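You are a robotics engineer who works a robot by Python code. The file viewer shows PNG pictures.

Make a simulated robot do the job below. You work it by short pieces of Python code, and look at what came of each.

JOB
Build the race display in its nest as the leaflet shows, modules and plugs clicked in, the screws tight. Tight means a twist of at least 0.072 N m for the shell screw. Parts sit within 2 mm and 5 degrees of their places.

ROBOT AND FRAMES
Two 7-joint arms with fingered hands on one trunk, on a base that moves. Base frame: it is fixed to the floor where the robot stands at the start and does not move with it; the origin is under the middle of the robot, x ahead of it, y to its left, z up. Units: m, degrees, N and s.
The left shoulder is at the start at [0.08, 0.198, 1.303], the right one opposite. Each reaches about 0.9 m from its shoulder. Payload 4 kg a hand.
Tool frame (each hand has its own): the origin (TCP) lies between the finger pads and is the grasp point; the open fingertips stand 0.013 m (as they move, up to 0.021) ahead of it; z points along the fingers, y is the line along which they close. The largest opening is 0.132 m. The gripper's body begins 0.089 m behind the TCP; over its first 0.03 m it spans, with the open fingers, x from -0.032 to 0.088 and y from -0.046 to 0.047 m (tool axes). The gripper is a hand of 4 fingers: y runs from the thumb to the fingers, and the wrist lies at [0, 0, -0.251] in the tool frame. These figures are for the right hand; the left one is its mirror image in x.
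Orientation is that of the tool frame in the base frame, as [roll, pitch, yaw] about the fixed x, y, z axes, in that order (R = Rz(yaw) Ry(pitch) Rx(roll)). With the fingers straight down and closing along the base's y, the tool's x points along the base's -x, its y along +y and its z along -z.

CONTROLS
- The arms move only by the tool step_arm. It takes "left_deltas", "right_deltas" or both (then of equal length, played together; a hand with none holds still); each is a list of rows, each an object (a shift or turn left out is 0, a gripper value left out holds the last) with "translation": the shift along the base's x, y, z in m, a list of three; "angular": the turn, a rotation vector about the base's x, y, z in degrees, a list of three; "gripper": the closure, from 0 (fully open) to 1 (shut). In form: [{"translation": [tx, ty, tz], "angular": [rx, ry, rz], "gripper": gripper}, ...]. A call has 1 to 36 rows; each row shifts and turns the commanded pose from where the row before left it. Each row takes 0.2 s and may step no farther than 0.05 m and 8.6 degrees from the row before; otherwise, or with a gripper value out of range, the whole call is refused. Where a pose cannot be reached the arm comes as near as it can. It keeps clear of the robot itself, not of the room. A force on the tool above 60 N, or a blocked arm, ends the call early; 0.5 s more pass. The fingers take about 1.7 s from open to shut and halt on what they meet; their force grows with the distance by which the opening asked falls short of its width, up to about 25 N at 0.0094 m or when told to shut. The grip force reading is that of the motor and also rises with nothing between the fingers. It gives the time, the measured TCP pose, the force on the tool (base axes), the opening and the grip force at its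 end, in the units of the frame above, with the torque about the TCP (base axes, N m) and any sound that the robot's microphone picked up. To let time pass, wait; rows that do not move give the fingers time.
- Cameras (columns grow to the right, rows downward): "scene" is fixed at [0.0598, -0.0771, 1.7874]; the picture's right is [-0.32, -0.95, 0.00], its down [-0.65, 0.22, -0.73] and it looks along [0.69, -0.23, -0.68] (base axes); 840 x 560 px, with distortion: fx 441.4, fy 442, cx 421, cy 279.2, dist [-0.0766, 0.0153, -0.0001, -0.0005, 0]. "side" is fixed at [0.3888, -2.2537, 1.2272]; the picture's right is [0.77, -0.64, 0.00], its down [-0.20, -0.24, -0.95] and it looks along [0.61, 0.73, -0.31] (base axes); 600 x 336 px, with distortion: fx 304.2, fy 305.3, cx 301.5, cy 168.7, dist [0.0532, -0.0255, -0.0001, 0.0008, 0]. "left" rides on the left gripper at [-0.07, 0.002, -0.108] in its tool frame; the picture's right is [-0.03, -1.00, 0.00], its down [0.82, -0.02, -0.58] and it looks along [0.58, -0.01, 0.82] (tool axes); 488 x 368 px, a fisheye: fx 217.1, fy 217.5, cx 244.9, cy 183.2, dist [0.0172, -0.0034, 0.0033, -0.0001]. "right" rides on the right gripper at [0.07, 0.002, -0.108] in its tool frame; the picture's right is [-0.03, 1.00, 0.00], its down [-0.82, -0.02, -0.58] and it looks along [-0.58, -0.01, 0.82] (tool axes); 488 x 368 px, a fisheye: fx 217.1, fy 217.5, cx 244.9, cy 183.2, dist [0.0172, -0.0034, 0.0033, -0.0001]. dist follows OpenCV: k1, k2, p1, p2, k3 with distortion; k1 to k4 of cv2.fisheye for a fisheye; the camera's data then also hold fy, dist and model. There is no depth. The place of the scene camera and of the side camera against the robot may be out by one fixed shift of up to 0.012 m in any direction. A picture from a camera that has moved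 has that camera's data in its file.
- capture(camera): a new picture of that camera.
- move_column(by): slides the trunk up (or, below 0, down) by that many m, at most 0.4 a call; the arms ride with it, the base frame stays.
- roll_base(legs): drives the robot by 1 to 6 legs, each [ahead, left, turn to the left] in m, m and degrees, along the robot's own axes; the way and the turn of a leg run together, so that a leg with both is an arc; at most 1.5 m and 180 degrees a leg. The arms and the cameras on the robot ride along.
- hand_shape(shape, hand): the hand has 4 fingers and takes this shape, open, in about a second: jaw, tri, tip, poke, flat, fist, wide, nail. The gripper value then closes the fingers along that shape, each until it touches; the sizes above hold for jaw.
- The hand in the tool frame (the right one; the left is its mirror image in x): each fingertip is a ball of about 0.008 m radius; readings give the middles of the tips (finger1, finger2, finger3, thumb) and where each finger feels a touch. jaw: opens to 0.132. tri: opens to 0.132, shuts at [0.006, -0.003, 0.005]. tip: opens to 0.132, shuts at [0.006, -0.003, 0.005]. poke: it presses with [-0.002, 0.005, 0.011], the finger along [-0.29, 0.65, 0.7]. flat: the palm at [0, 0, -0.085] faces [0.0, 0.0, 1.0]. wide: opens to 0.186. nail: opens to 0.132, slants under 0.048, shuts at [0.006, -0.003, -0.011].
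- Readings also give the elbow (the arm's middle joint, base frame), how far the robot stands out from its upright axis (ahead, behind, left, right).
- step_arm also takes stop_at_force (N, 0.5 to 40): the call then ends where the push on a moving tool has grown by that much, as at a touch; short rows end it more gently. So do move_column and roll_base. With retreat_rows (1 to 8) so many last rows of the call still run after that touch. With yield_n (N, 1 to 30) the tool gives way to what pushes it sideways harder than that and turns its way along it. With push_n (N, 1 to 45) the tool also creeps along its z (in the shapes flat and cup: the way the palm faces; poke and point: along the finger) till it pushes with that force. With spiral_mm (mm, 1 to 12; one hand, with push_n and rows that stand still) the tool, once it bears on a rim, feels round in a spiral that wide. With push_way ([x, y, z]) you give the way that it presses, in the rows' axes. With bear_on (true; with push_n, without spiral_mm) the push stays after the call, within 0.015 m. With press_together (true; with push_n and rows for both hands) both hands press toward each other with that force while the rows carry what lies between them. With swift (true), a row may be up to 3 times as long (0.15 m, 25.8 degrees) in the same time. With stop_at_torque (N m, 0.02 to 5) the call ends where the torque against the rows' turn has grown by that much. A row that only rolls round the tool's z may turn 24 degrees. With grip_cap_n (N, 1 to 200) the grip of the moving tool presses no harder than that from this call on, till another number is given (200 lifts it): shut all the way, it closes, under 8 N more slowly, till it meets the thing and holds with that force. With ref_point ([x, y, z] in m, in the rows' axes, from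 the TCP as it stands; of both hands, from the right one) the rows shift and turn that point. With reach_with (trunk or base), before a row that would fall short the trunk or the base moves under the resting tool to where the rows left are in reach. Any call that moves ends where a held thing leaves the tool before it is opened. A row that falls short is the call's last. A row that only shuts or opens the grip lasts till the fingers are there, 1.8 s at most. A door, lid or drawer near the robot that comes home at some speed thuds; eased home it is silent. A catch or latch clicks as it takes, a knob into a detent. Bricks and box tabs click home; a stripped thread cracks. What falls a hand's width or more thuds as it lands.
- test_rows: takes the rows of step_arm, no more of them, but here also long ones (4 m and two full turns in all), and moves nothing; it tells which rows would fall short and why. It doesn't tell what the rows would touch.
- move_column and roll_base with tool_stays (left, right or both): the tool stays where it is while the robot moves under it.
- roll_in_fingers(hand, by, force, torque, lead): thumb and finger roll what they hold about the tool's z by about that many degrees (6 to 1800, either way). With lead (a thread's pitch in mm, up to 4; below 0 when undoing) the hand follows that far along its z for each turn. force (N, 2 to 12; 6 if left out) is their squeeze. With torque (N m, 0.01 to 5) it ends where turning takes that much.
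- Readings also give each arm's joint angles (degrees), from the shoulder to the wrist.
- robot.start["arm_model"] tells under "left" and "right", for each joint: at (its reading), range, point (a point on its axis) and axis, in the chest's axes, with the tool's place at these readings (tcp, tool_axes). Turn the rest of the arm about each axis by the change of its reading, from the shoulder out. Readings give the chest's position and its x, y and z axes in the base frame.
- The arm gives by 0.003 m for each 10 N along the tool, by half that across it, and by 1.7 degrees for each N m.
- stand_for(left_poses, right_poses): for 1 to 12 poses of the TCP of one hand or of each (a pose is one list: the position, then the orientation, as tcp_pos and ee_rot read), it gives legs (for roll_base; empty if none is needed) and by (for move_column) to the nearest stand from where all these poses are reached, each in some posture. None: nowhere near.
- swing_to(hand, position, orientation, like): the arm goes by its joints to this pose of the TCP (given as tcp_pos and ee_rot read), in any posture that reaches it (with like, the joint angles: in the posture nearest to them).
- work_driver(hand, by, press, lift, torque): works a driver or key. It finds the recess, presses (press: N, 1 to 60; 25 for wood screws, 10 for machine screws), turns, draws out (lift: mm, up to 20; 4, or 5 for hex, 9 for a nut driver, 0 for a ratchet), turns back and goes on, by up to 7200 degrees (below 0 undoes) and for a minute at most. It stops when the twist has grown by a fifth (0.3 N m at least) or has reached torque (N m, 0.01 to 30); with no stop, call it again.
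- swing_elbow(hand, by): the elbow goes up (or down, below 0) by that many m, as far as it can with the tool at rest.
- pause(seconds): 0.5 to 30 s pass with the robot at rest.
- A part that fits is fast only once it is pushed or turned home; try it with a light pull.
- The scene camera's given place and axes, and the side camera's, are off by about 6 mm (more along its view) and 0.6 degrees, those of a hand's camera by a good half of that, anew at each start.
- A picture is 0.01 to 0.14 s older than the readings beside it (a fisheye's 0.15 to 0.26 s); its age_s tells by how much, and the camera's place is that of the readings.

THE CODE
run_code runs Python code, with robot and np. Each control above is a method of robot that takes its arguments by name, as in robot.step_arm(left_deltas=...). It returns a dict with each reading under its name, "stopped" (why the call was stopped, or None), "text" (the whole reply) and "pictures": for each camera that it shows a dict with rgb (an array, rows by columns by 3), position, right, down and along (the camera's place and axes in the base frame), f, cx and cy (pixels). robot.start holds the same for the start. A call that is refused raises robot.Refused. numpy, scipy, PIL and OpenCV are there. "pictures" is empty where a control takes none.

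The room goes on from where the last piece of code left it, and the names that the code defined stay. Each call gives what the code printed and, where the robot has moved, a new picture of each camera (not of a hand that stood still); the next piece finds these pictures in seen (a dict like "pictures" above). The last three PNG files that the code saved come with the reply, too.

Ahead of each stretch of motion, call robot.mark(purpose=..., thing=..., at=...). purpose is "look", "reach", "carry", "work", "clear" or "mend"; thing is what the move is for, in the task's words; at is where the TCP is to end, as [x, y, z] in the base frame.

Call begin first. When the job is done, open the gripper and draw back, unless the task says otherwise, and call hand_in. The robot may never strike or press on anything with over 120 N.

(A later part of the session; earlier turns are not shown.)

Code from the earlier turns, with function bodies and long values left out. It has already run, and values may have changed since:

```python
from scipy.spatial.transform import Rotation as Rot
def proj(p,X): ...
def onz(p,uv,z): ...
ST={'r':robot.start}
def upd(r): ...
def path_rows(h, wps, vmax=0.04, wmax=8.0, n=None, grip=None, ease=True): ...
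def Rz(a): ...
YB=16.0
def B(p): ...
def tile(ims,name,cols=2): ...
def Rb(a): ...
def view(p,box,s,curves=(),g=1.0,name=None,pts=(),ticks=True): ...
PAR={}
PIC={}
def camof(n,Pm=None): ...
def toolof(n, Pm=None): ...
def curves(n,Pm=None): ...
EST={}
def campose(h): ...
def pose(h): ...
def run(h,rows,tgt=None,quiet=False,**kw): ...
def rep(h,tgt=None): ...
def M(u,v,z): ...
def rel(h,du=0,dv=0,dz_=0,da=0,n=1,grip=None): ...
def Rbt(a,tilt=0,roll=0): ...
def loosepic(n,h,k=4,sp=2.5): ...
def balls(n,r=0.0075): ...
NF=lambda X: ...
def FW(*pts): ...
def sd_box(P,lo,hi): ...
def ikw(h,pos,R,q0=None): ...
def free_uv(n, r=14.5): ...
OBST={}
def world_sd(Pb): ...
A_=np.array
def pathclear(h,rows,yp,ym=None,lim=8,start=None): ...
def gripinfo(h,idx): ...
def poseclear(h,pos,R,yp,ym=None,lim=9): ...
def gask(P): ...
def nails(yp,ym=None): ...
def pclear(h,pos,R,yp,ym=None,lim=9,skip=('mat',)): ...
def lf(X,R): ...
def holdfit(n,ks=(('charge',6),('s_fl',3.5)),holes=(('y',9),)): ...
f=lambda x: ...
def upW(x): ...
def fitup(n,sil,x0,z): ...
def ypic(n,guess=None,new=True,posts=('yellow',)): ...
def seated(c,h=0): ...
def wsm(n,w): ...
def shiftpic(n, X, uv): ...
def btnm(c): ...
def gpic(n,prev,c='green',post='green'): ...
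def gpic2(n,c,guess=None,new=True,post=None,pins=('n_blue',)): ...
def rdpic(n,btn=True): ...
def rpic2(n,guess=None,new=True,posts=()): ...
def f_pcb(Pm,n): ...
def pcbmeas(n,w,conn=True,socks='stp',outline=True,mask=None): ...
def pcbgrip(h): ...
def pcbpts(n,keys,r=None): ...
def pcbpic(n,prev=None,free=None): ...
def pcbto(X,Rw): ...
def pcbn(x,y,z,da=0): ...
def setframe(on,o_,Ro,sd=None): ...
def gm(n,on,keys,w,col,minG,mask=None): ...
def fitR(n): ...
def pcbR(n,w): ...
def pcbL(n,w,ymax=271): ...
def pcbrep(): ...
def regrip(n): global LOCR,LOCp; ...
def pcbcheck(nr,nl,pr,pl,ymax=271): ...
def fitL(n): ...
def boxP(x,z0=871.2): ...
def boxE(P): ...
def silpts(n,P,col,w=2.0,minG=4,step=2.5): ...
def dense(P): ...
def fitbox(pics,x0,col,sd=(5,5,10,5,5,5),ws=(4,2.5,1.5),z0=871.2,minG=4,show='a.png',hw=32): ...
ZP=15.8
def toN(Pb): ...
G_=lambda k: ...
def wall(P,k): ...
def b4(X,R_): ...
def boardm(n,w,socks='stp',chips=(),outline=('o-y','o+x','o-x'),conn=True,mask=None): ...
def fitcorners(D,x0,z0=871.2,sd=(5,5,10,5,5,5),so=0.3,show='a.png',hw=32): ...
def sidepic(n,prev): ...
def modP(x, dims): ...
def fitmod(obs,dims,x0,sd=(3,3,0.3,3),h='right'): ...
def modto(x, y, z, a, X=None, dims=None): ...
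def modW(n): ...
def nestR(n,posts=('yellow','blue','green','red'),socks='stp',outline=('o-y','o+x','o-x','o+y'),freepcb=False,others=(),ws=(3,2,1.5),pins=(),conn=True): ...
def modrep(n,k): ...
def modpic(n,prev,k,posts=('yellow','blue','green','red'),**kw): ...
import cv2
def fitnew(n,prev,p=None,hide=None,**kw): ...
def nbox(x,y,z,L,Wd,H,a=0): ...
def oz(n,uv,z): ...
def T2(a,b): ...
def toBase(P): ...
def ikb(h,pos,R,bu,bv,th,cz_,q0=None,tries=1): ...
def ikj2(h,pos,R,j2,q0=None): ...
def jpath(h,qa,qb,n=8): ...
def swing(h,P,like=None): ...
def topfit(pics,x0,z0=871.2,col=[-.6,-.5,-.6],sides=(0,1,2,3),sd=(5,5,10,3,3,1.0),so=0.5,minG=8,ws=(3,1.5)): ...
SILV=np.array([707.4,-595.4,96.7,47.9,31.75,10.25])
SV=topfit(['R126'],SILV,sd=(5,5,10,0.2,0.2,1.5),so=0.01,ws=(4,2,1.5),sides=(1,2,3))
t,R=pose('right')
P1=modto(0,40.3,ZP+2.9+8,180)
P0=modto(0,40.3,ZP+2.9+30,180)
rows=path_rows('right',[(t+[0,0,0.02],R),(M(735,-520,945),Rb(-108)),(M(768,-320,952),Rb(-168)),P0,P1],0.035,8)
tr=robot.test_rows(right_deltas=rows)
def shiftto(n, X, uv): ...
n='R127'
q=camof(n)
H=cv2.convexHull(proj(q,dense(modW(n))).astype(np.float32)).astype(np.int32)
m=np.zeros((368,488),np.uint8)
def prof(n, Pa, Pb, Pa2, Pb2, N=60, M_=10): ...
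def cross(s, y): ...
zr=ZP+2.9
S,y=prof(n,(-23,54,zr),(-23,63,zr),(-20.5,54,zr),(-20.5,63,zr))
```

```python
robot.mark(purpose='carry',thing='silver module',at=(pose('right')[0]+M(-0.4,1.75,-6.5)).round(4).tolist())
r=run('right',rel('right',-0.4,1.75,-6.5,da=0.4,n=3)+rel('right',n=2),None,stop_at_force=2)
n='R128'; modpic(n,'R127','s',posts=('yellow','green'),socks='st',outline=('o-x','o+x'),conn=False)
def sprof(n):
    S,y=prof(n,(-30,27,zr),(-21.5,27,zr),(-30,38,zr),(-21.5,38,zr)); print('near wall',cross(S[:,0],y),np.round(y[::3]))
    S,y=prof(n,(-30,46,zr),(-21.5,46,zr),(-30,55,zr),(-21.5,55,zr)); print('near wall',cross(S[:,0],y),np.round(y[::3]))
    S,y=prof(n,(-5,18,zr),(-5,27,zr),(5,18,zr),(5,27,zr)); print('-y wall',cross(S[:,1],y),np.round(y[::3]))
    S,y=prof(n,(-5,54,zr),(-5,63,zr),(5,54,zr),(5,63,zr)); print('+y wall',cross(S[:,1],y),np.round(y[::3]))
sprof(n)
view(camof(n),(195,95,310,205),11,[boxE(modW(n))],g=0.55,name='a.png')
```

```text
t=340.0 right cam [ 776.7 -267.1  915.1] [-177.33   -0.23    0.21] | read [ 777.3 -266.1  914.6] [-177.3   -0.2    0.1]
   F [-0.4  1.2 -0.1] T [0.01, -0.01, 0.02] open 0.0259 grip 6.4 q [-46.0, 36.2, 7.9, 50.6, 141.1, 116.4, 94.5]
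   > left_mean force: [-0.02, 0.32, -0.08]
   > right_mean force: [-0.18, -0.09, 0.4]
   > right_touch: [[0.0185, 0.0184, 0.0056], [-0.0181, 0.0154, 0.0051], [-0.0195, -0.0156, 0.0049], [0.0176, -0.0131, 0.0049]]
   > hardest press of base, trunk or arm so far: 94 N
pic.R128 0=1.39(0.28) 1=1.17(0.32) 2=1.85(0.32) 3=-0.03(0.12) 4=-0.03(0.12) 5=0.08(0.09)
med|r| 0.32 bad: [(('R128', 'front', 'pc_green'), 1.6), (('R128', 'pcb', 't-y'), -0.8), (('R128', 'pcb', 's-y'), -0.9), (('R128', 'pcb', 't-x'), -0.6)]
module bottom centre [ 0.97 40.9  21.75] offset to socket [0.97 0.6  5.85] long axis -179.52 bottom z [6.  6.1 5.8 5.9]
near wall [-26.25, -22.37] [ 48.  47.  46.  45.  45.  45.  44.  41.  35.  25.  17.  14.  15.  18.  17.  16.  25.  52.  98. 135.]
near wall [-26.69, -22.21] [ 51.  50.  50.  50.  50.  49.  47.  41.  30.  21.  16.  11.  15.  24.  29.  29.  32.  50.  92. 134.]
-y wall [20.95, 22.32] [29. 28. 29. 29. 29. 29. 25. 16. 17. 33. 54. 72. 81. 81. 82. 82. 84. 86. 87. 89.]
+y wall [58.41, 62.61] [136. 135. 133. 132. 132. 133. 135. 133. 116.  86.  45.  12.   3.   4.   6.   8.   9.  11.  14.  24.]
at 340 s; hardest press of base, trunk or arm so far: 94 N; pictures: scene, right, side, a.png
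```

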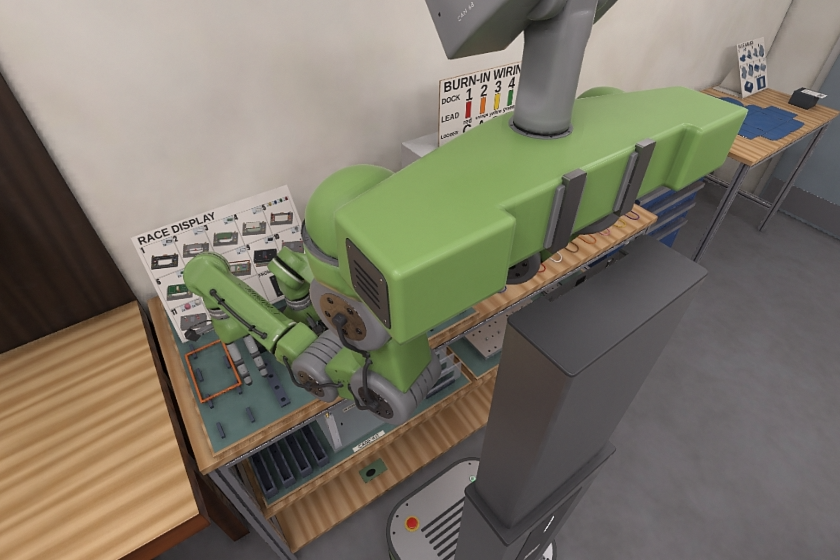

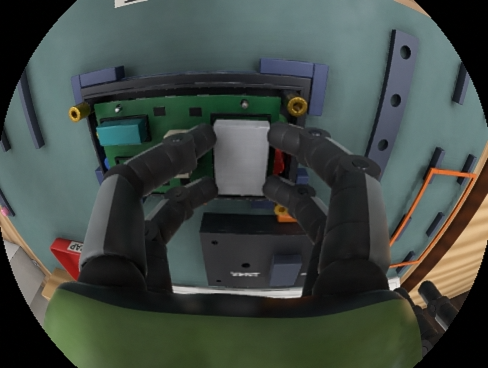

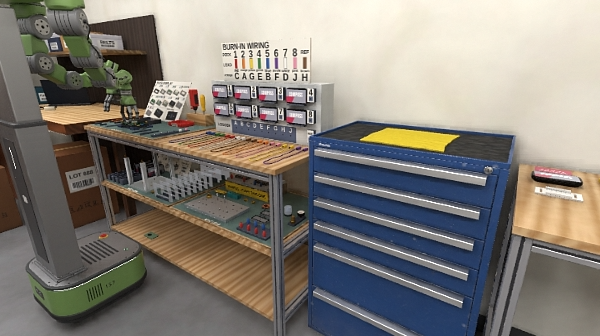

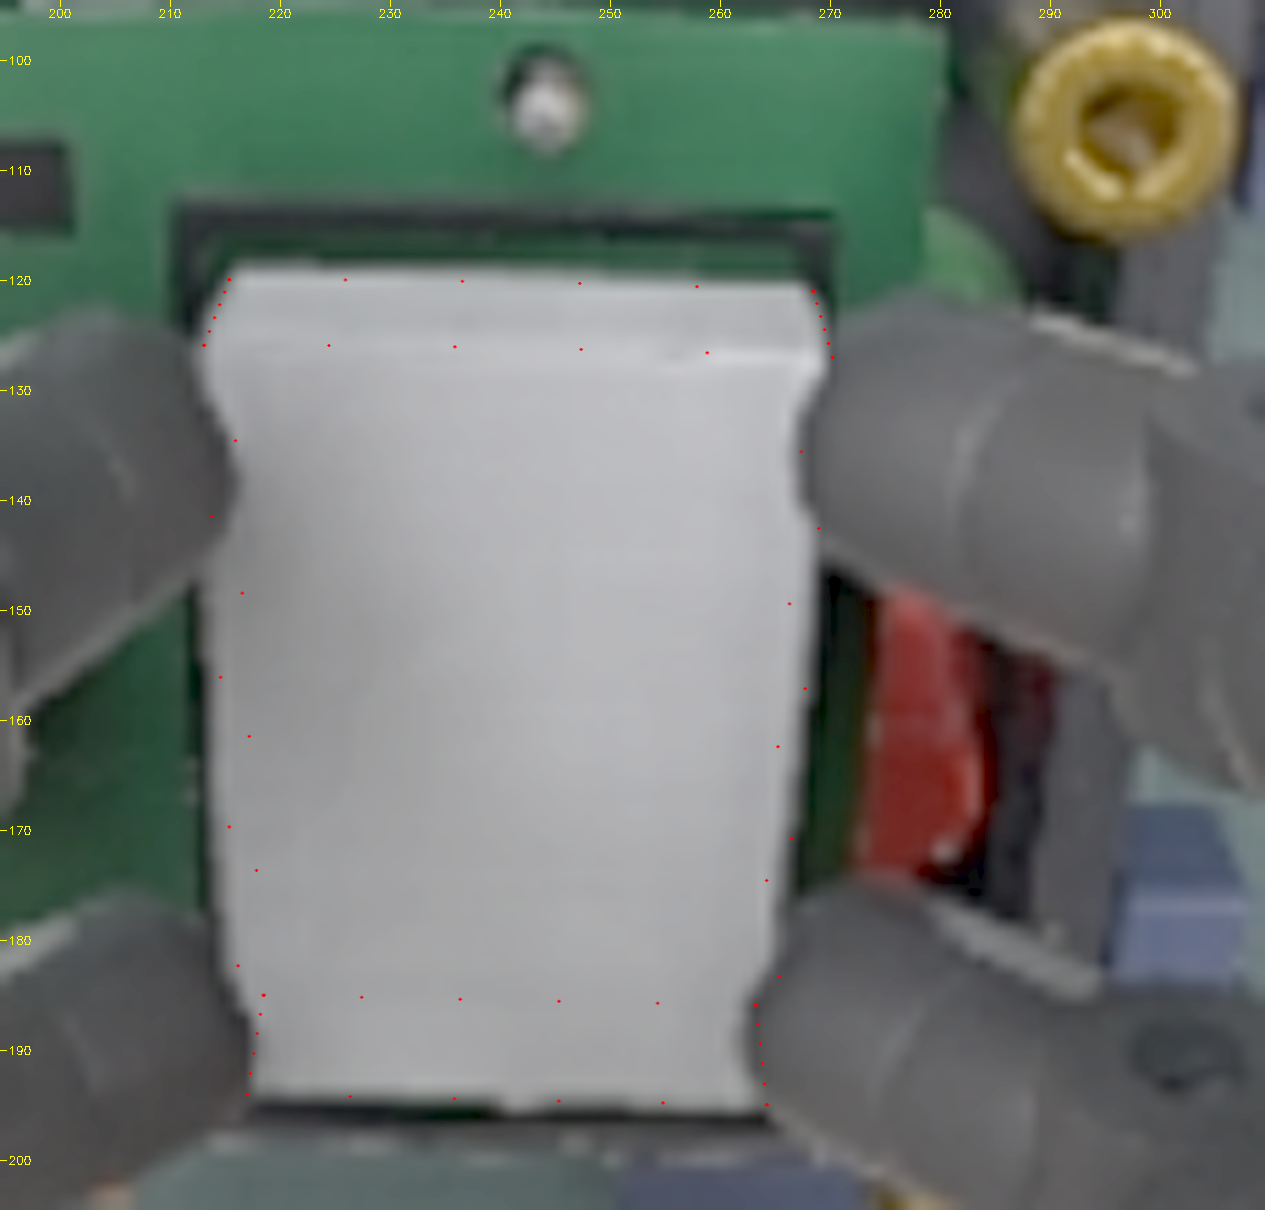

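```python
robot.mark(purpose='carry',thing='silver module',at=(pose('right')[0]+M(-0.3,-0.85,-4)).round(4).tolist())
r=run('right',rel('right',-0.3,-0.85,-0.7,da=0.5,n=1)+rel('right',n=1)+rel('right',0,0,-4.5,n=4)+rel('right',n=2),None,stop_at_force=2)
n='R129'; modpic(n,'R128','s',posts=('yellow','green'),socks='st',outline=('o-x','o+x'),conn=False)
sprof(n)
view(camof(n),(195,95,310,205),11,[boxE(modW(n))],g=0.55,name='a.png')
```

```text
t=342.1 right cam [ 776.7 -266.4  911.2] [-176.8    -0.31    0.18] | read [ 777.7 -265.8  911.5] [-176.8   -0.2    0.2]
   F [ 0.1 -0.5 -0.1] T [-0.01, 0.0, 0.01] open 0.0264 grip 5.7 q [-46.0, 36.6, 7.3, 49.9, 141.6, 115.3, 94.6]
   > left_mean force: [-0.88, 0.38, -0.57]
   > right_mean force: [0.31, 0.18, 1.98]
   > right_touch: [[0.0193, 0.0179, 0.0038], [-0.0184, 0.0163, 0.0051], [-0.019, -0.0154, 0.0048], [0.0178, -0.0143, 0.0053]]
   > heard: snap
   > hardest press of base, trunk or arm so far: 94 N
   > stopped in row 8 (right hand): the force on the tool changed by as much as was asked; the commanded pose now lies on the row's line, as far along as the tool got
pic.R129 0=1.70(0.27) 1=-0.26(0.31) 2=1.76(0.29) 3=-0.03(0.11) 4=0.02(0.12) 5=0.01(0.08)
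med|r| 0.3 bad: [(('R129', 'front', 'pc_green'), 2.4), (('R129', 'pcb', 'o+x'), -0.9), (('R129', 'pcb', 't-y'), -0.6)]
module bottom centre [ 0.7  40.12 17.7 ] offset to socket [ 0.7  -0.17  1.8 ] long axis -179.1 bottom z [2.  2.1 1.7 1.8]
near wall [-26.5, -23.85] [ 50.  49.  49.  48.  48.  49.  49.  45.  34.  23.  15.  12.   9.  23.  51.  84. 102. 102. 104. 105.]
near wall [-26.56, -23.88] [ 52.  52.  51.  49.  48.  47.  49.  46.  37.  29.  22.  16.  14.  25.  55.  90. 103. 105. 109. 111.]
-y wall [20.86, 22.16] [24. 24. 25. 26. 26. 25. 22. 15. 20. 43. 66. 81. 85. 84. 85. 86. 87. 88. 90. 92.]
+y wall [57.02, 62.69] [130. 130. 130. 132. 132. 119.  89.  50.  15.   3.   4.   6.   7.   6.   6.   6.   7.   6.   8.  13.]
at 342 s; hardest press of base, trunk or arm so far: 94 N; pictures: scene, right, side, a.png
```

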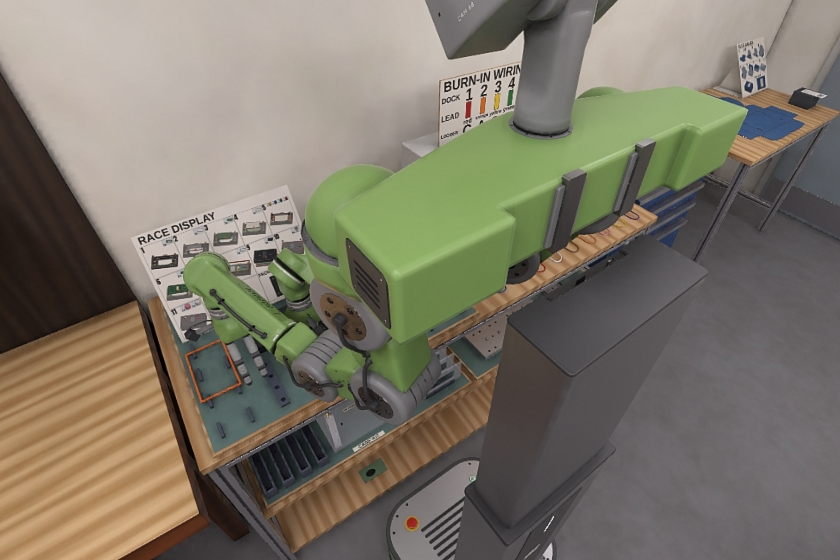

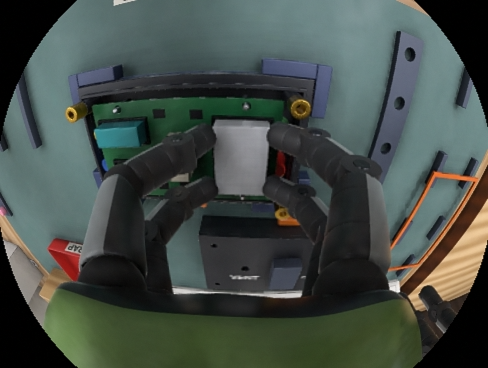

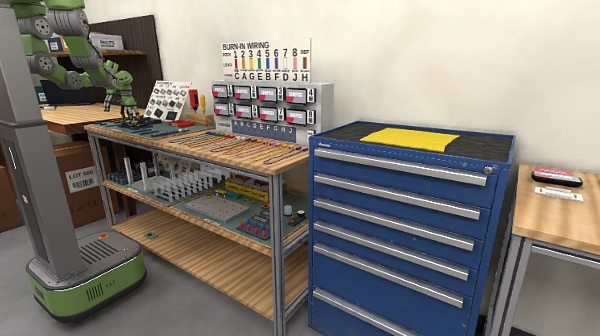

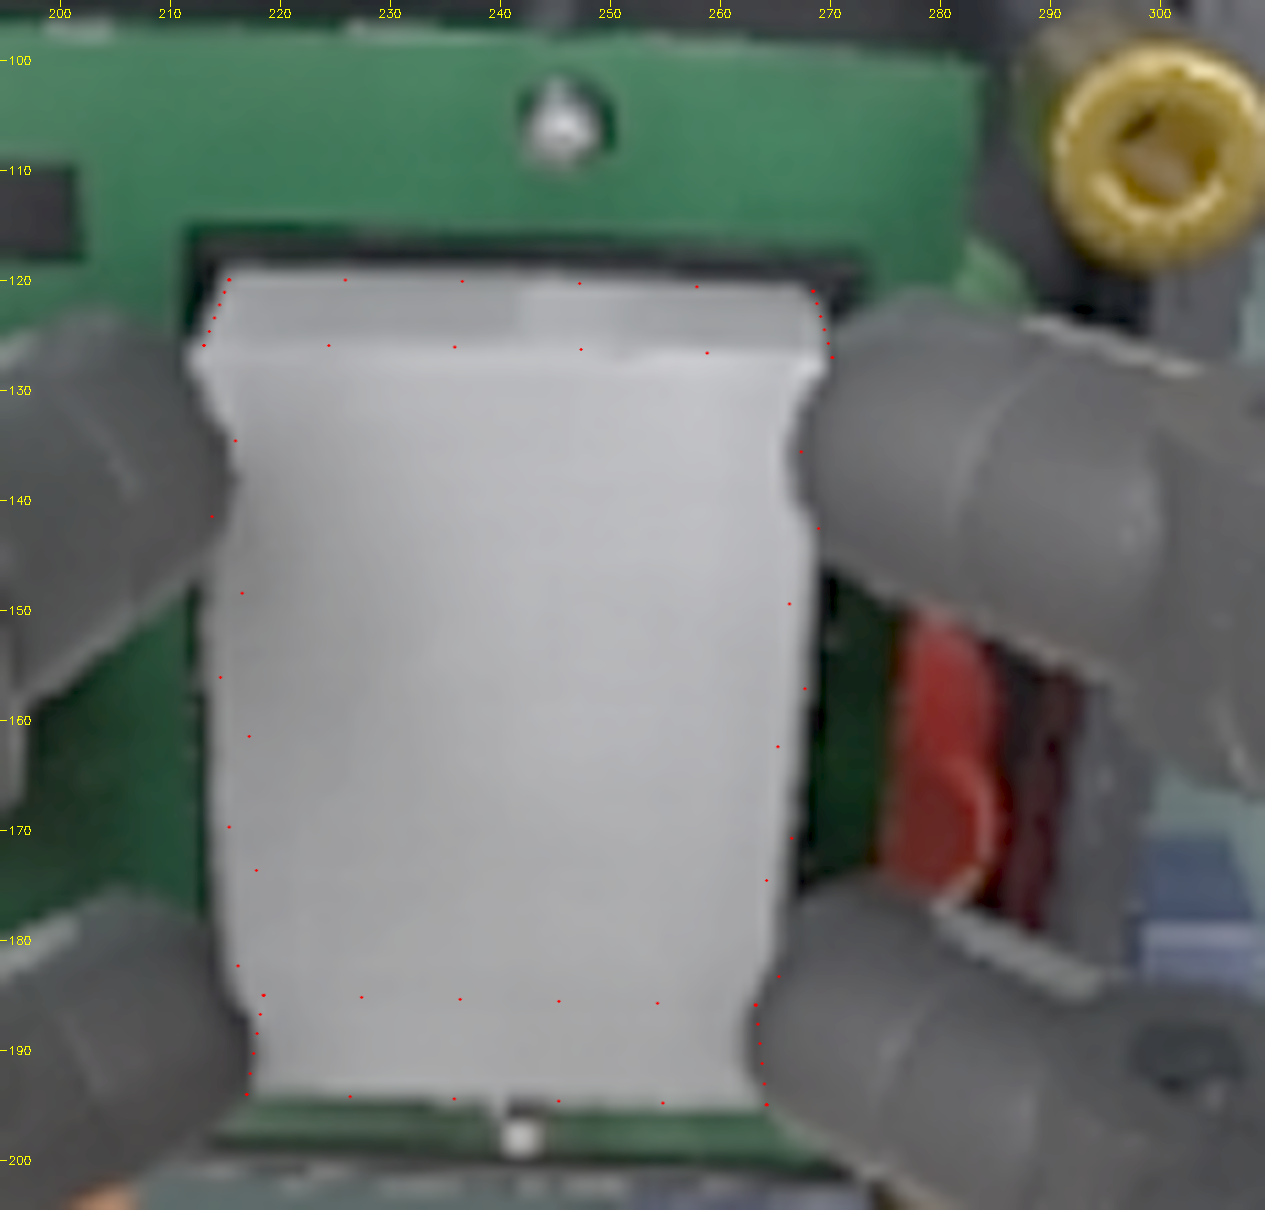

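```python
robot.mark(purpose='work',thing='silver module',at=(pose('right')[0]+M(0,0,2.5)).round(4).tolist())
r=run('right',rel('right',0,0,2.8,n=2)+rel('right',n=2),None,stop_at_force=2.5)
loosepic('R130','right',6,2.0)
tile([view(camof(n),(150,90,310,150),9,[],g=0.55) for n in ('R129','R130')],'a.png',1)
```

```text
t=343.1 right cam [ 777.2 -266.6  915. ] [-176.83   -0.22    0.13] | read [ 777.4 -267.2  912.9] [-176.8   -0.2    0.1]
   F [ 0.3 -0.1 -0.3] T [0.02, -0.01, -0.02] open 0.0264 grip 5.6 q [-45.9, 36.2, 7.9, 50.5, 141.2, 116.3, 94.0]
   > left_mean force: [0.3, 0.26, 0.14]
   > right_mean force: [0.28, 0.0, -0.59]
   > right_touch: [[0.0185, 0.018, 0.0041], [-0.0186, 0.0162, 0.0049], [-0.02, -0.0163, 0.0049], [0.018, -0.014, 0.005]]
   > hardest press of base, trunk or arm so far: 94 N
at 343 s; hardest press of base, trunk or arm so far: 94 N; pictures: scene, right, side, a.png
```

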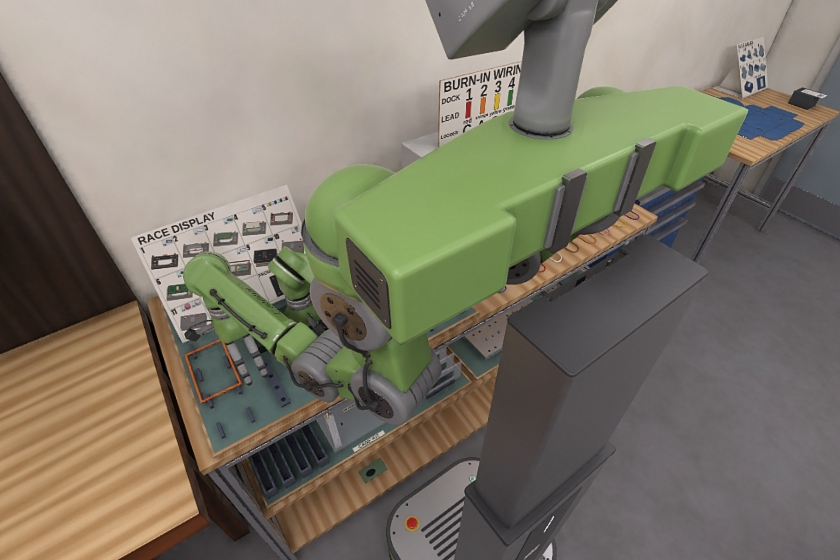

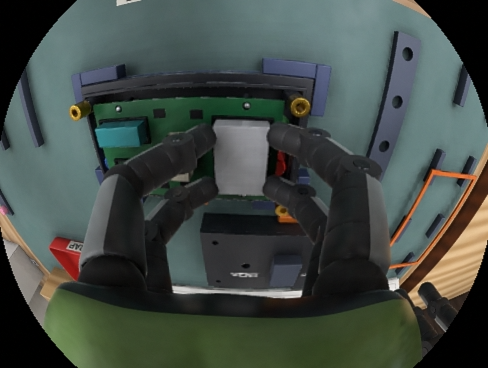

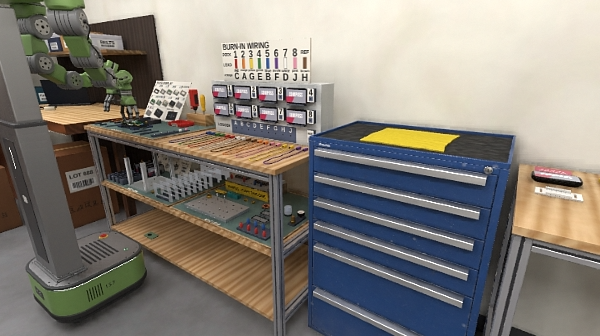

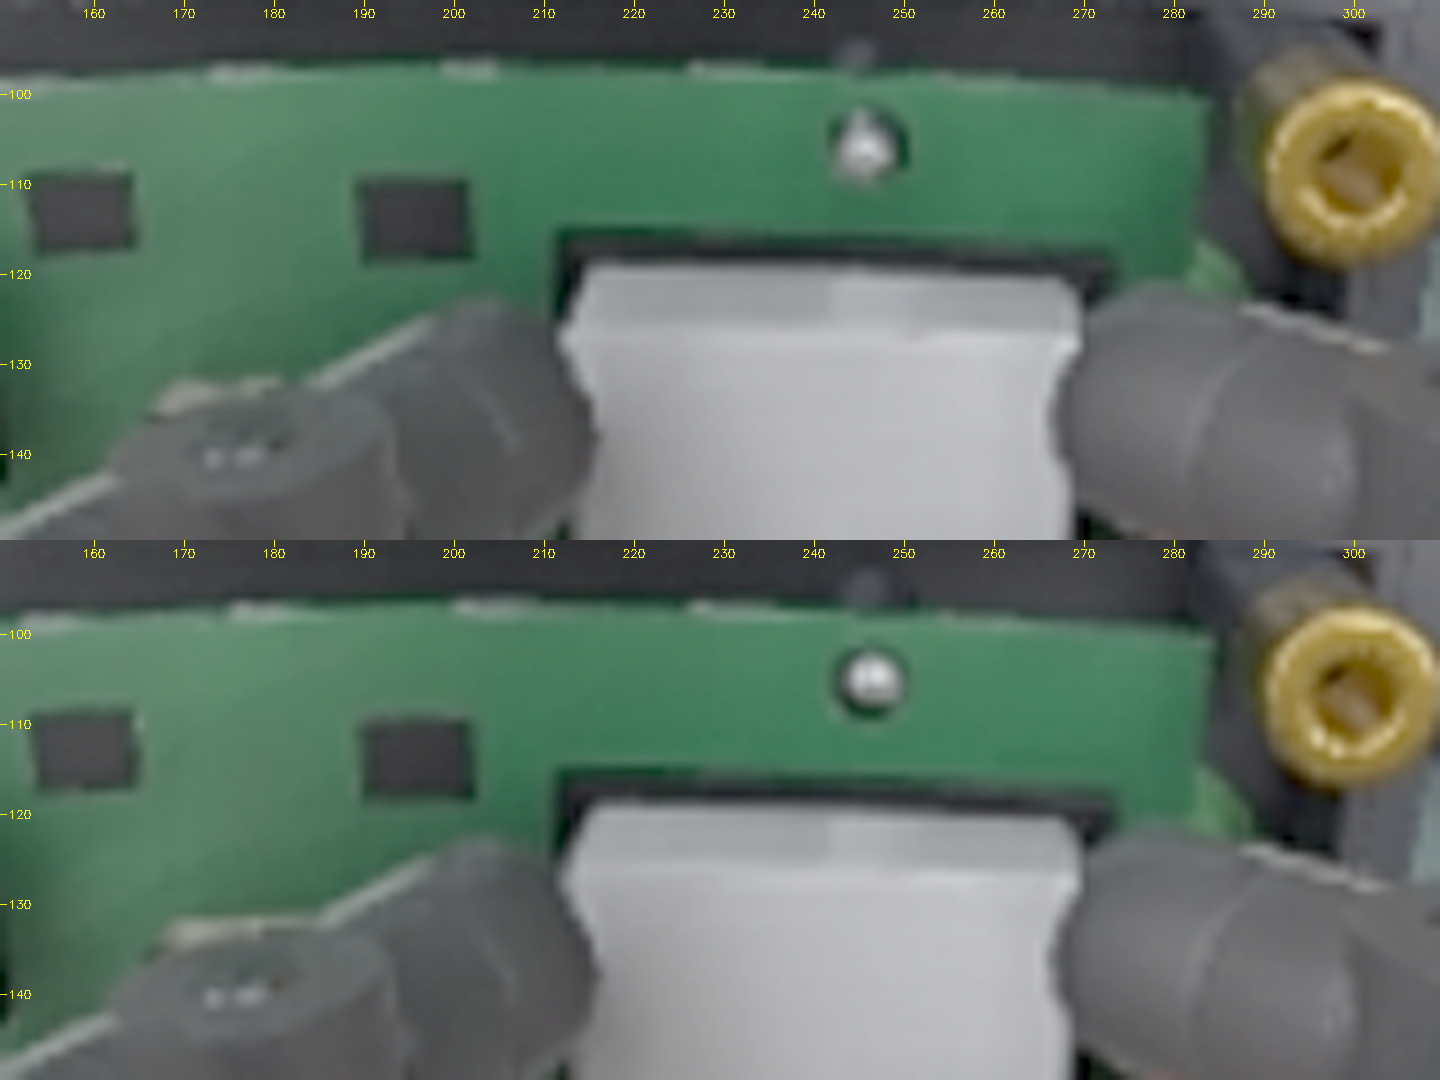

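```python
robot.mark(purpose='work',thing='silver module',at=(pose('right')[0]+M(0,0,-3)).round(4).tolist())
r=run('right',rel('right',0,0,-4.2,n=3)+rel('right',n=1),None,stop_at_force=3)
robot.mark(purpose='clear',thing='silver module',at=(pose('right')[0]+M(0,0,30)).round(4).tolist())
r=run('right',rel('right',n=1,grip=0.745)+rel('right',0,0,3,n=1)+rel('right',0,0,7,n=1)+rel('right',0,0,10,n=1,grip=0.7)+rel('right',0,0,10,n=1)+rel('right',n=2),None)
OBST['silver']=lambda Pb: sd_box(toN(Pb),A_([-24,24.2,ZP]),A_([24,56,ZP+10.4]))
SILB=nbox(0.2,40,ZP,47.9,31.75,10.3); TEALB=nbox(-16.8,-39.6,ZP,14.3,34.6,10.4)
fitnew('R131','R129',hide=[SILB,TEALB],posts=('yellow','green','red'),socks='stp',outline=('o-x','o+x','o+y'),conn=False)
view(camof('R131'),(90,70,330,210),7,[boxE(SILB),boxE(TEALB),np.vstack(list(curves('pcb').values()))],g=0.6,name='a.png')
```

```text
t=344.1 right cam [ 777.1 -267.6  912. ] [-176.78   -0.26    0.18] | read [ 778.3 -266.   910.7] [-176.8   -0.2    0.2]
   F [ 0.3 -0.2  0.7] T [-0.02, -0.02, -0.02] open 0.0264 grip 6.2 q [-45.9, 36.5, 7.3, 49.9, 141.7, 115.2, 94.6]
   > right_touch: [[0.0184, 0.0179, 0.004], [-0.0183, 0.0165, 0.005], [-0.0188, -0.0155, 0.0047], [0.0179, -0.0138, 0.0041]]
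   > hardest press of base, trunk or arm so far: 94 N
t=346.5 right cam [ 777.8 -266.9  940.8] [-176.83   -0.28    0.29] | read [ 779.1 -265.6  939. ] [-176.8   -0.2    0.1]
   F [-0.9  0.8 -0.3] T [0.0, -0.02, 0.02] open 0.0385 grip 0.0 q [-45.9, 35.1, 11.1, 52.2, 137.7, 122.3, 90.6]
   > left_mean force: [0.14, -0.08, 0.11]
   > right_mean force: [-0.1, -0.18, 0.12]
   > hardest press of base, trunk or arm so far: 94 N
pic.R131 0=0.27(0.36) 1=0.51(0.37) 2=-0.08(0.46) 3=-0.02(0.12) 4=0.05(0.12) 5=-0.01(0.10)
med|r| 0.54 bad: [(('R131', 'front', 'pc_green'), 0.9), (('R131', 'pcb', 's+y'), 1.0)]
tcp nest [ 1.2 39.2 59.1] [-176.84   -0.34    0.3 ]
at 346 s; hardest press of base, trunk or arm so far: 94 N; pictures: scene, right, side, a.png
```

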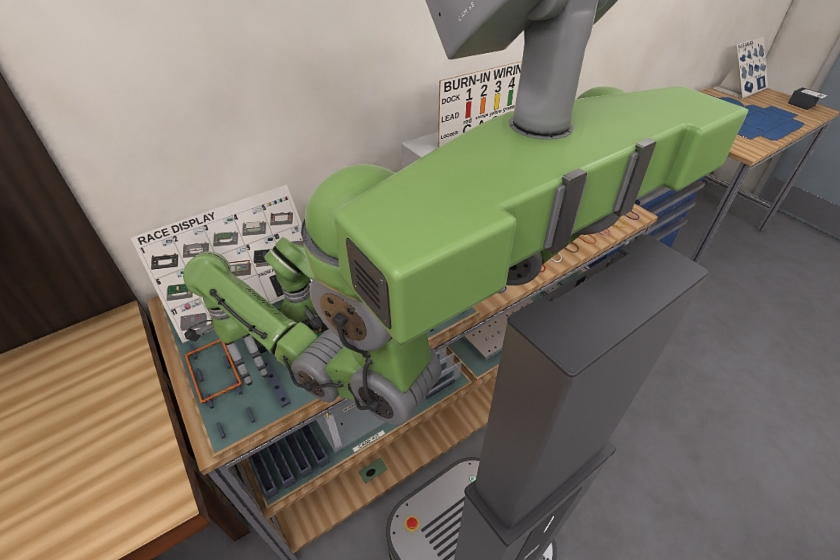

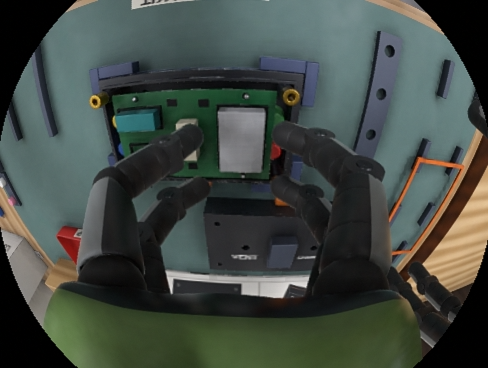

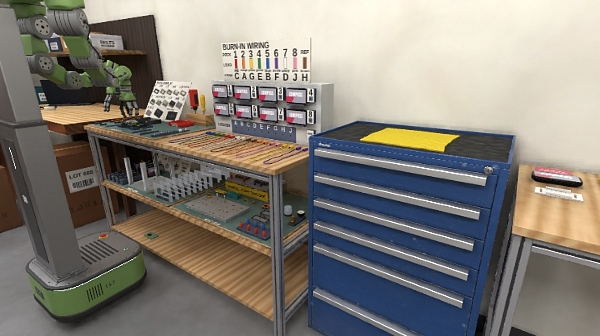

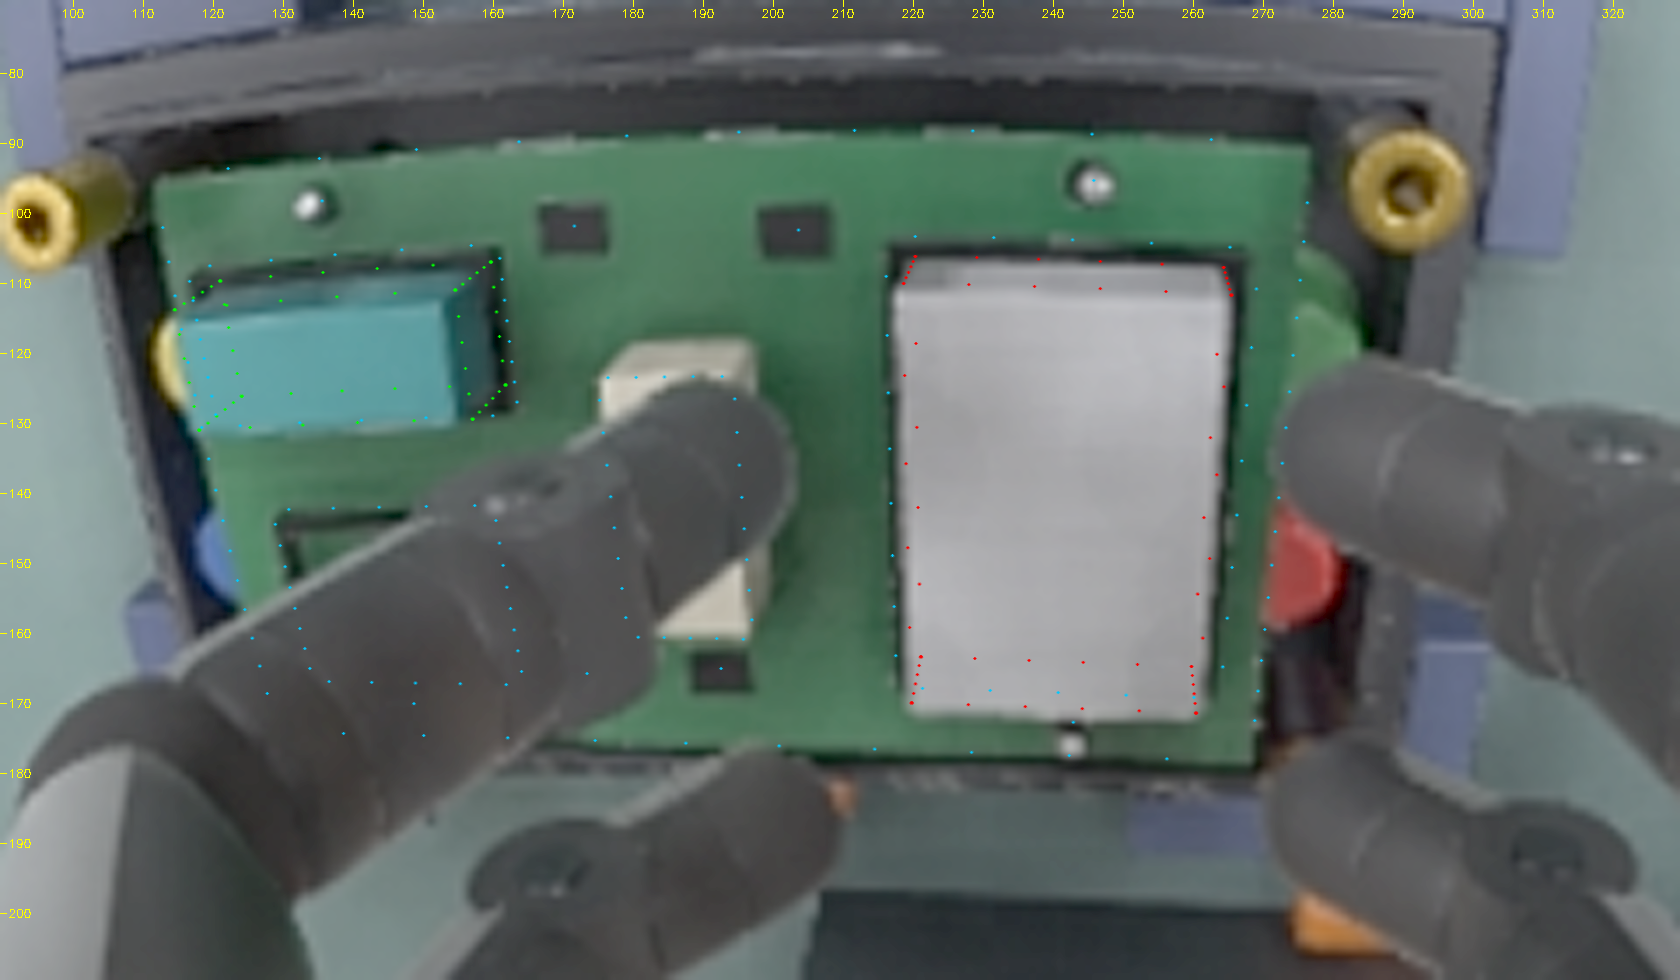

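```python
def sd_vcyl(P,u,v,r,z0,z1):
    d=np.c_[np.hypot(P[:,0]-u,P[:,1]-v)-r,np.maximum(z0-P[:,2],P[:,2]-z1)]; return np.linalg.norm(np.maximum(d,0),axis=1)+np.minimum(d.max(1),0)
OBST['block']=lambda P:sd_box(P,A_([1043,-654,860]),A_([1116,-457,940]))
OBST['ydrv']=lambda P:np.minimum(sd_vcyl(P,1076,-596,15,955,1064),sd_vcyl(P,1076,-596,4,930,960))
OBST['rdrv']=lambda P:sd_vcyl(P,1074,-509,32,950,1096)
OBST['rack']=lambda P:sd_box(P,A_([1010,-1400,860]),A_([1130,-770,1160]))
OBST['wall']=lambda P:1237-P[:,0]
OBST['leaf']=lambda P:np.maximum(((1015+(P[:,2]-871)*134/260)-P[:,0])*0.889,np.maximum(-396-P[:,1],P[:,2]-1135))
def armclear(h,pts,tcp,R,lim=60):
    # pts: joint points (bench mm)
    S=[(*(pts[a]+(pts[b]-pts[a])*f),r) for a,b,r in ((1,2,65),(2,3,65),(3,4,60),(4,5,48)) for f in np.linspace(0,1,6)]+[(*pts[5],55),(*pts[6],42)]
    S=np.array(S,float); return {k:int((v-S[:,3]).min()) for k,v in world_sd(S[:,:3]).items() if (v-S[:,3]).min()<lim}
Rp=Rbt(194,8); PP=M(1163,-630,881.5)-Rp@np.array([0.018,0,0.004])
wps=[(M(777,-266,941),Rb(183)),(M(850,-400,1000),Rb(185)),(M(980,-640,1050),Rbt(188,5)),(M(1075,-680,1050),Rbt(190,8)),(M(1160,-660,1020),Rp),(M(1172,-635,985),Rp),(PP,Rp),(M(811,-345,915),Rbt(180,8))]
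for stand in [(352,-680,60,1340),(352,-660,55,1310)]:
    q=None; print(stand)
    for P,R_ in wps:
        q,e,pts=ikb('right',P,R_,*stand,q0=q); print('  ',np.round(B(P)*1000),q,e,armclear('right',pts,P,R_),poseclear('right',P,R_,24,lim=45) if B(P)[0]>0.9 else '')
```

```text
(352, -680, 60, 1340)
   [ 777. -266.  941.] [-4, 10, 53, 46, 127, 139, 98] 0.0 {} 
   [ 850. -400. 1000.] [13, -13, 85, 43, 116, 152, 69] 0.0 {} 
   [ 980. -640. 1050.] [50, -17, 93, 45, 113, 156, 25] 0.0 {} {}
   [1075. -680. 1050.] [57, 8, 74, 37, 125, 143, 27] 0.0 {} {'ydrv': 19.7, 'rack': 28.3}
   [1160. -660. 1020.] [56, 34, 46, 29, 137, 125, 37] 0.0 {'wall': 56} {'ydrv': 29.0, 'wall': 42.9}
   [1172. -635.  985.] [53, 40, 29, 37, 139, 121, 41] 0.0 {'wall': 44} {'block': 42.4, 'ydrv': 26.5, 'wall': 30.9}
   [1180. -626.  888.] [52, 51, -2, 43, 149, 103, 51] 0.0 {'ydrv': 28, 'wall': 36} {'block': 16.9, 'ydrv': 16.3, 'wall': 23.2}
   [ 811. -345.  915.] [0, -5, 50, 68, 119, 139, 94] 0.0 {} 
(352, -660, 55, 1310)
   [ 777. -266.  941.] [-9, 8, 65, 35, 127, 139, 97] 0.0 {} 
   [ 850. -400. 1000.] [8, -13, 92, 36, 114, 155, 65] 0.0 {} 
   [ 980. -640. 1050.] [45, -13, 95, 42, 105, 164, 17] 4.8 {} {}
   [1075. -680. 1050.] [52, 11, 78, 31, 122, 146, 24] 0.0 {} {'ydrv': 19.7, 'rack': 28.3}
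   [1160. -660. 1020.] [51, 37, 47, 27, 135, 129, 34] 0.0 {'wall': 56} {'ydrv': 29.0, 'wall': 42.9}
   [1172. -635.  985.] [48, 41, 37, 28, 139, 122, 41] 0.0 {'wall': 44} {'block': 42.4, 'ydrv': 26.5, 'wall': 30.9}
   [1180. -626.  888.] [48, 52, -1, 47, 146, 110, 48] 0.0 {'ydrv': 22, 'rdrv': 59, 'wall': 36} {'block': 16.9, 'ydrv': 16.3, 'wall': 23.2}
   [ 811. -345.  915.] [-4, -10, 65, 58, 119, 139, 93] 0.0 {}
at 346 s; hardest press of base, trunk or arm so far: 94 N; pictures: none, as the robot has not moved
```

```python
def basepose():
    x,y,hd=ST['r']['robot x, y, heading']; b=B(np.array([x,y,0]))*1000; return b[0],b[1],hd-YB
def leg_to(u,v,th):
    u0,v0,t0=basepose(); d=np.array([u-u0,v-v0,0])*1e-3; dt=th-t0; a=Rz(-(t0+dt/2))@d; s=np.sinc(np.radians(dt)/2/np.pi); return [float(a[0]/s),float(a[1]/s),float(dt)]
print(basepose(),leg_to(348,-680,60))
robot.mark(purpose='reach',thing='purple module',at=PP.round(4).tolist())
r=upd(robot.roll_base(legs=[leg_to(348,-680,60)],tool_stays='right'))
for h in ('right','left'): EST[h]=campose(h); rep(h)
print(basepose(),B(np.array(r['chest position'])))
```

```text
(np.float64(317.44923954967555), np.float64(-466.36714111237796), -0.1999999999999993) [-0.08381128568152761, -0.2099517228145992, 60.2]
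t=355.2 right cam [ 787.3 -281.8  940.1] [-178.2    -0.21    0.2 ] | read [ 787.1 -281.1  938.5] [-178.2   -0.3    0.1]
   F [-1.  -0.3 -0.4] T [-0.02, -0.05, -0.01] open 0.0385 grip 0.1 q [-3.1, 19.2, 19.2, 67.6, 129.9, 134.8, 99.6]
   > hardest press of base, trunk or arm so far: 94 N
t=355.2 left cam [291.9 -91.2 970.6] [-31.92  -0.08   0.04] | read [291.5 -89.5 973.4] [-31.9  -0.1   0. ]
   F [ 0.2  0.  -0.3] T [0.02, 0.03, -0.02] open 0.1322 grip 0.1 q [21.5, -9.2, 57.4, 60.8, 126.1, 140.1, -75.9]
   > hardest press of base, trunk or arm so far: 94 N
(np.float64(343.81127789591625), np.float64(-679.9056222679565), 58.5) [ 0.3454 -0.6769  1.4092]
at 355 s; hardest press of base, trunk or arm so far: 94 N; pictures: scene, right, left, side
```

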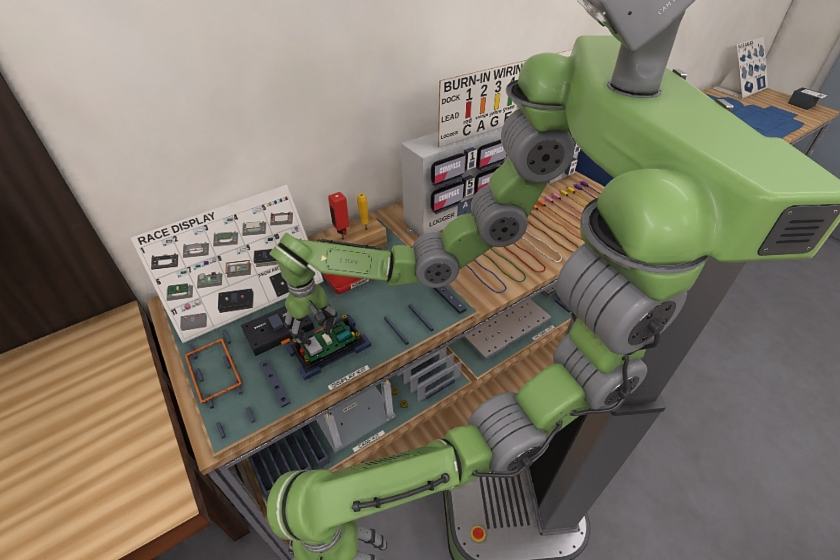

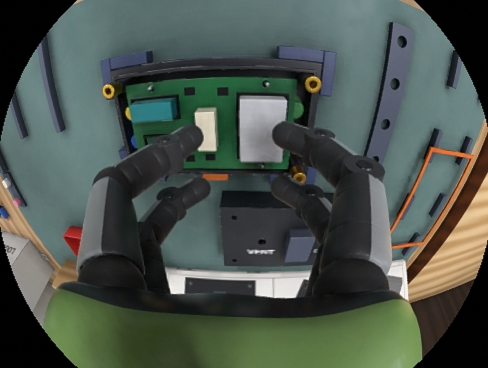

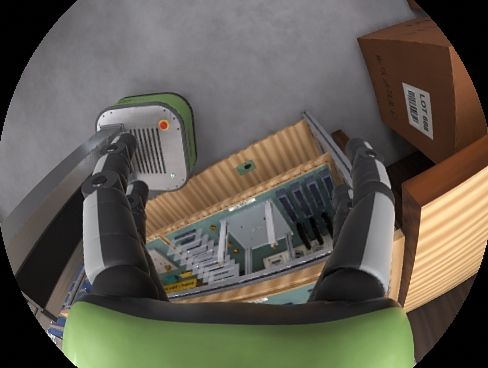

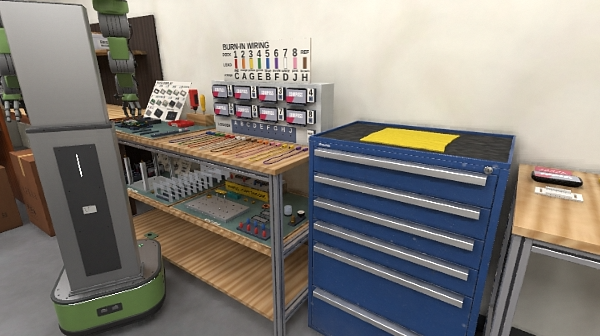

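```python
fitnew('R132','R131',hide=[SILB,TEALB],posts=('yellow','green','red'),socks='stp',outline=('o-x','o+x','o+y'),conn=True)
def pathq(h,rows,start=None,lim=45,yp=28,cz_=None):
    p,R=start or pose(h); q=None; bu,bv,th=basepose(); ch=B(np.array(ST['r']['chest position']))*1000; worst={}
    for i,w in enumerate(rows):
        p=p+np.array(w['translation']); R=Rot.from_rotvec(w.get('angular',[0,0,0]),degrees=True).as_matrix()@R
        q,e,pts=ikb(h,p,R,ch[0],ch[1],th,cz_ or ch[2],q0=q)
        for k,v in armclear(h,pts,p,R,lim).items(): worst[k]=min(worst.get(k,99),v)
        if i%3==0 or i==len(rows)-1 or e>0.5: print('  ',i,np.round(B(p)*1000).astype(int).tolist(),q,e)
    print('arm',worst,'hand',pathclear(h,rows,yp,lim=lim,start=start))
t,R=pose('right'); P1=(M(1168,-642,1042),Rp)
rows=path_rows('right',[(t+[0,0,0.02],R),(M(860,-390,1000),Rb(184)),(M(955,-520,1020),Rbt(185,3)),(M(1005,-650,1042),Rbt(186,5)),(M(1075,-684,1050),Rbt(188,7)),(M(1145,-672,1048),Rbt(192,8)),P1],0.04,8,grip=0.74)
pathq('right',rows); print(robot.test_rows(right_deltas=rows)['text'][:200])
```

```text
pic.R132 0=-0.50(0.33) 1=0.24(0.34) 2=1.36(0.34) 3=-0.02(0.11) 4=0.05(0.11) 5=-0.06(0.09)
med|r| 0.41 bad: [(('R132', 'front', 'p_red'), -0.6), (('R132', 'pcb', 'c+y'), 0.6), (('R132', 'pcb', 't-x'), 1.1)]
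tcp nest [10.  24.3 59.8] [-178.27   -0.26    0.2 ]
   0 [787, -282, 960] [-3, 18, 25, 65, 127, 139, 97] 0.0
   3 [848, -372, 993] [9, -4, 61, 51, 127, 139, 83] 0.0
   6 [913, -463, 1011] [23, -10, 70, 50, 126, 139, 67] 0.0
   9 [970, -560, 1027] [38, -11, 71, 52, 125, 140, 51] 0.0
   12 [1020, -657, 1044] [51, -5, 70, 49, 127, 139, 37] 0.0
   15 [1126, -675, 1049] [55, 24, 48, 35, 137, 124, 39] 0.0
   17 [1168, -642, 1042] [52, 43, 19, 44, 139, 121, 41] 0.0
arm {} hand {'post': (26.9, 0, 0), 'pin': (37.3, 0, 0), 'guide': (43.1, 0, 0), 'stack': (43.8, 0, 0), 'board': (40.3, 0, 0), 'conn': (27.3, 0, 0), 'walls': (37.4, 0, 0), 'teal': (34.3, 0, 0), 'silver': (30.0, 0, 0), 'rdrv': (44.8, 10, 0), 'ydrv': (12.5, 13, 0), 'rack': (25.7, 14, 0), 'wall': (34.6, 17, 0)}
every row is in reach
right fingertips at the last pose, as now bent (base frame): [[1.271, -0.281, 1.032], [1.302, -0.262, 1.037], [1.33, -0.31, 1.037], [1.299, -0.328, 1.031]]
at 355 s; hardest press of base, trunk or arm so far: 94 N; pictures: scene, side
```

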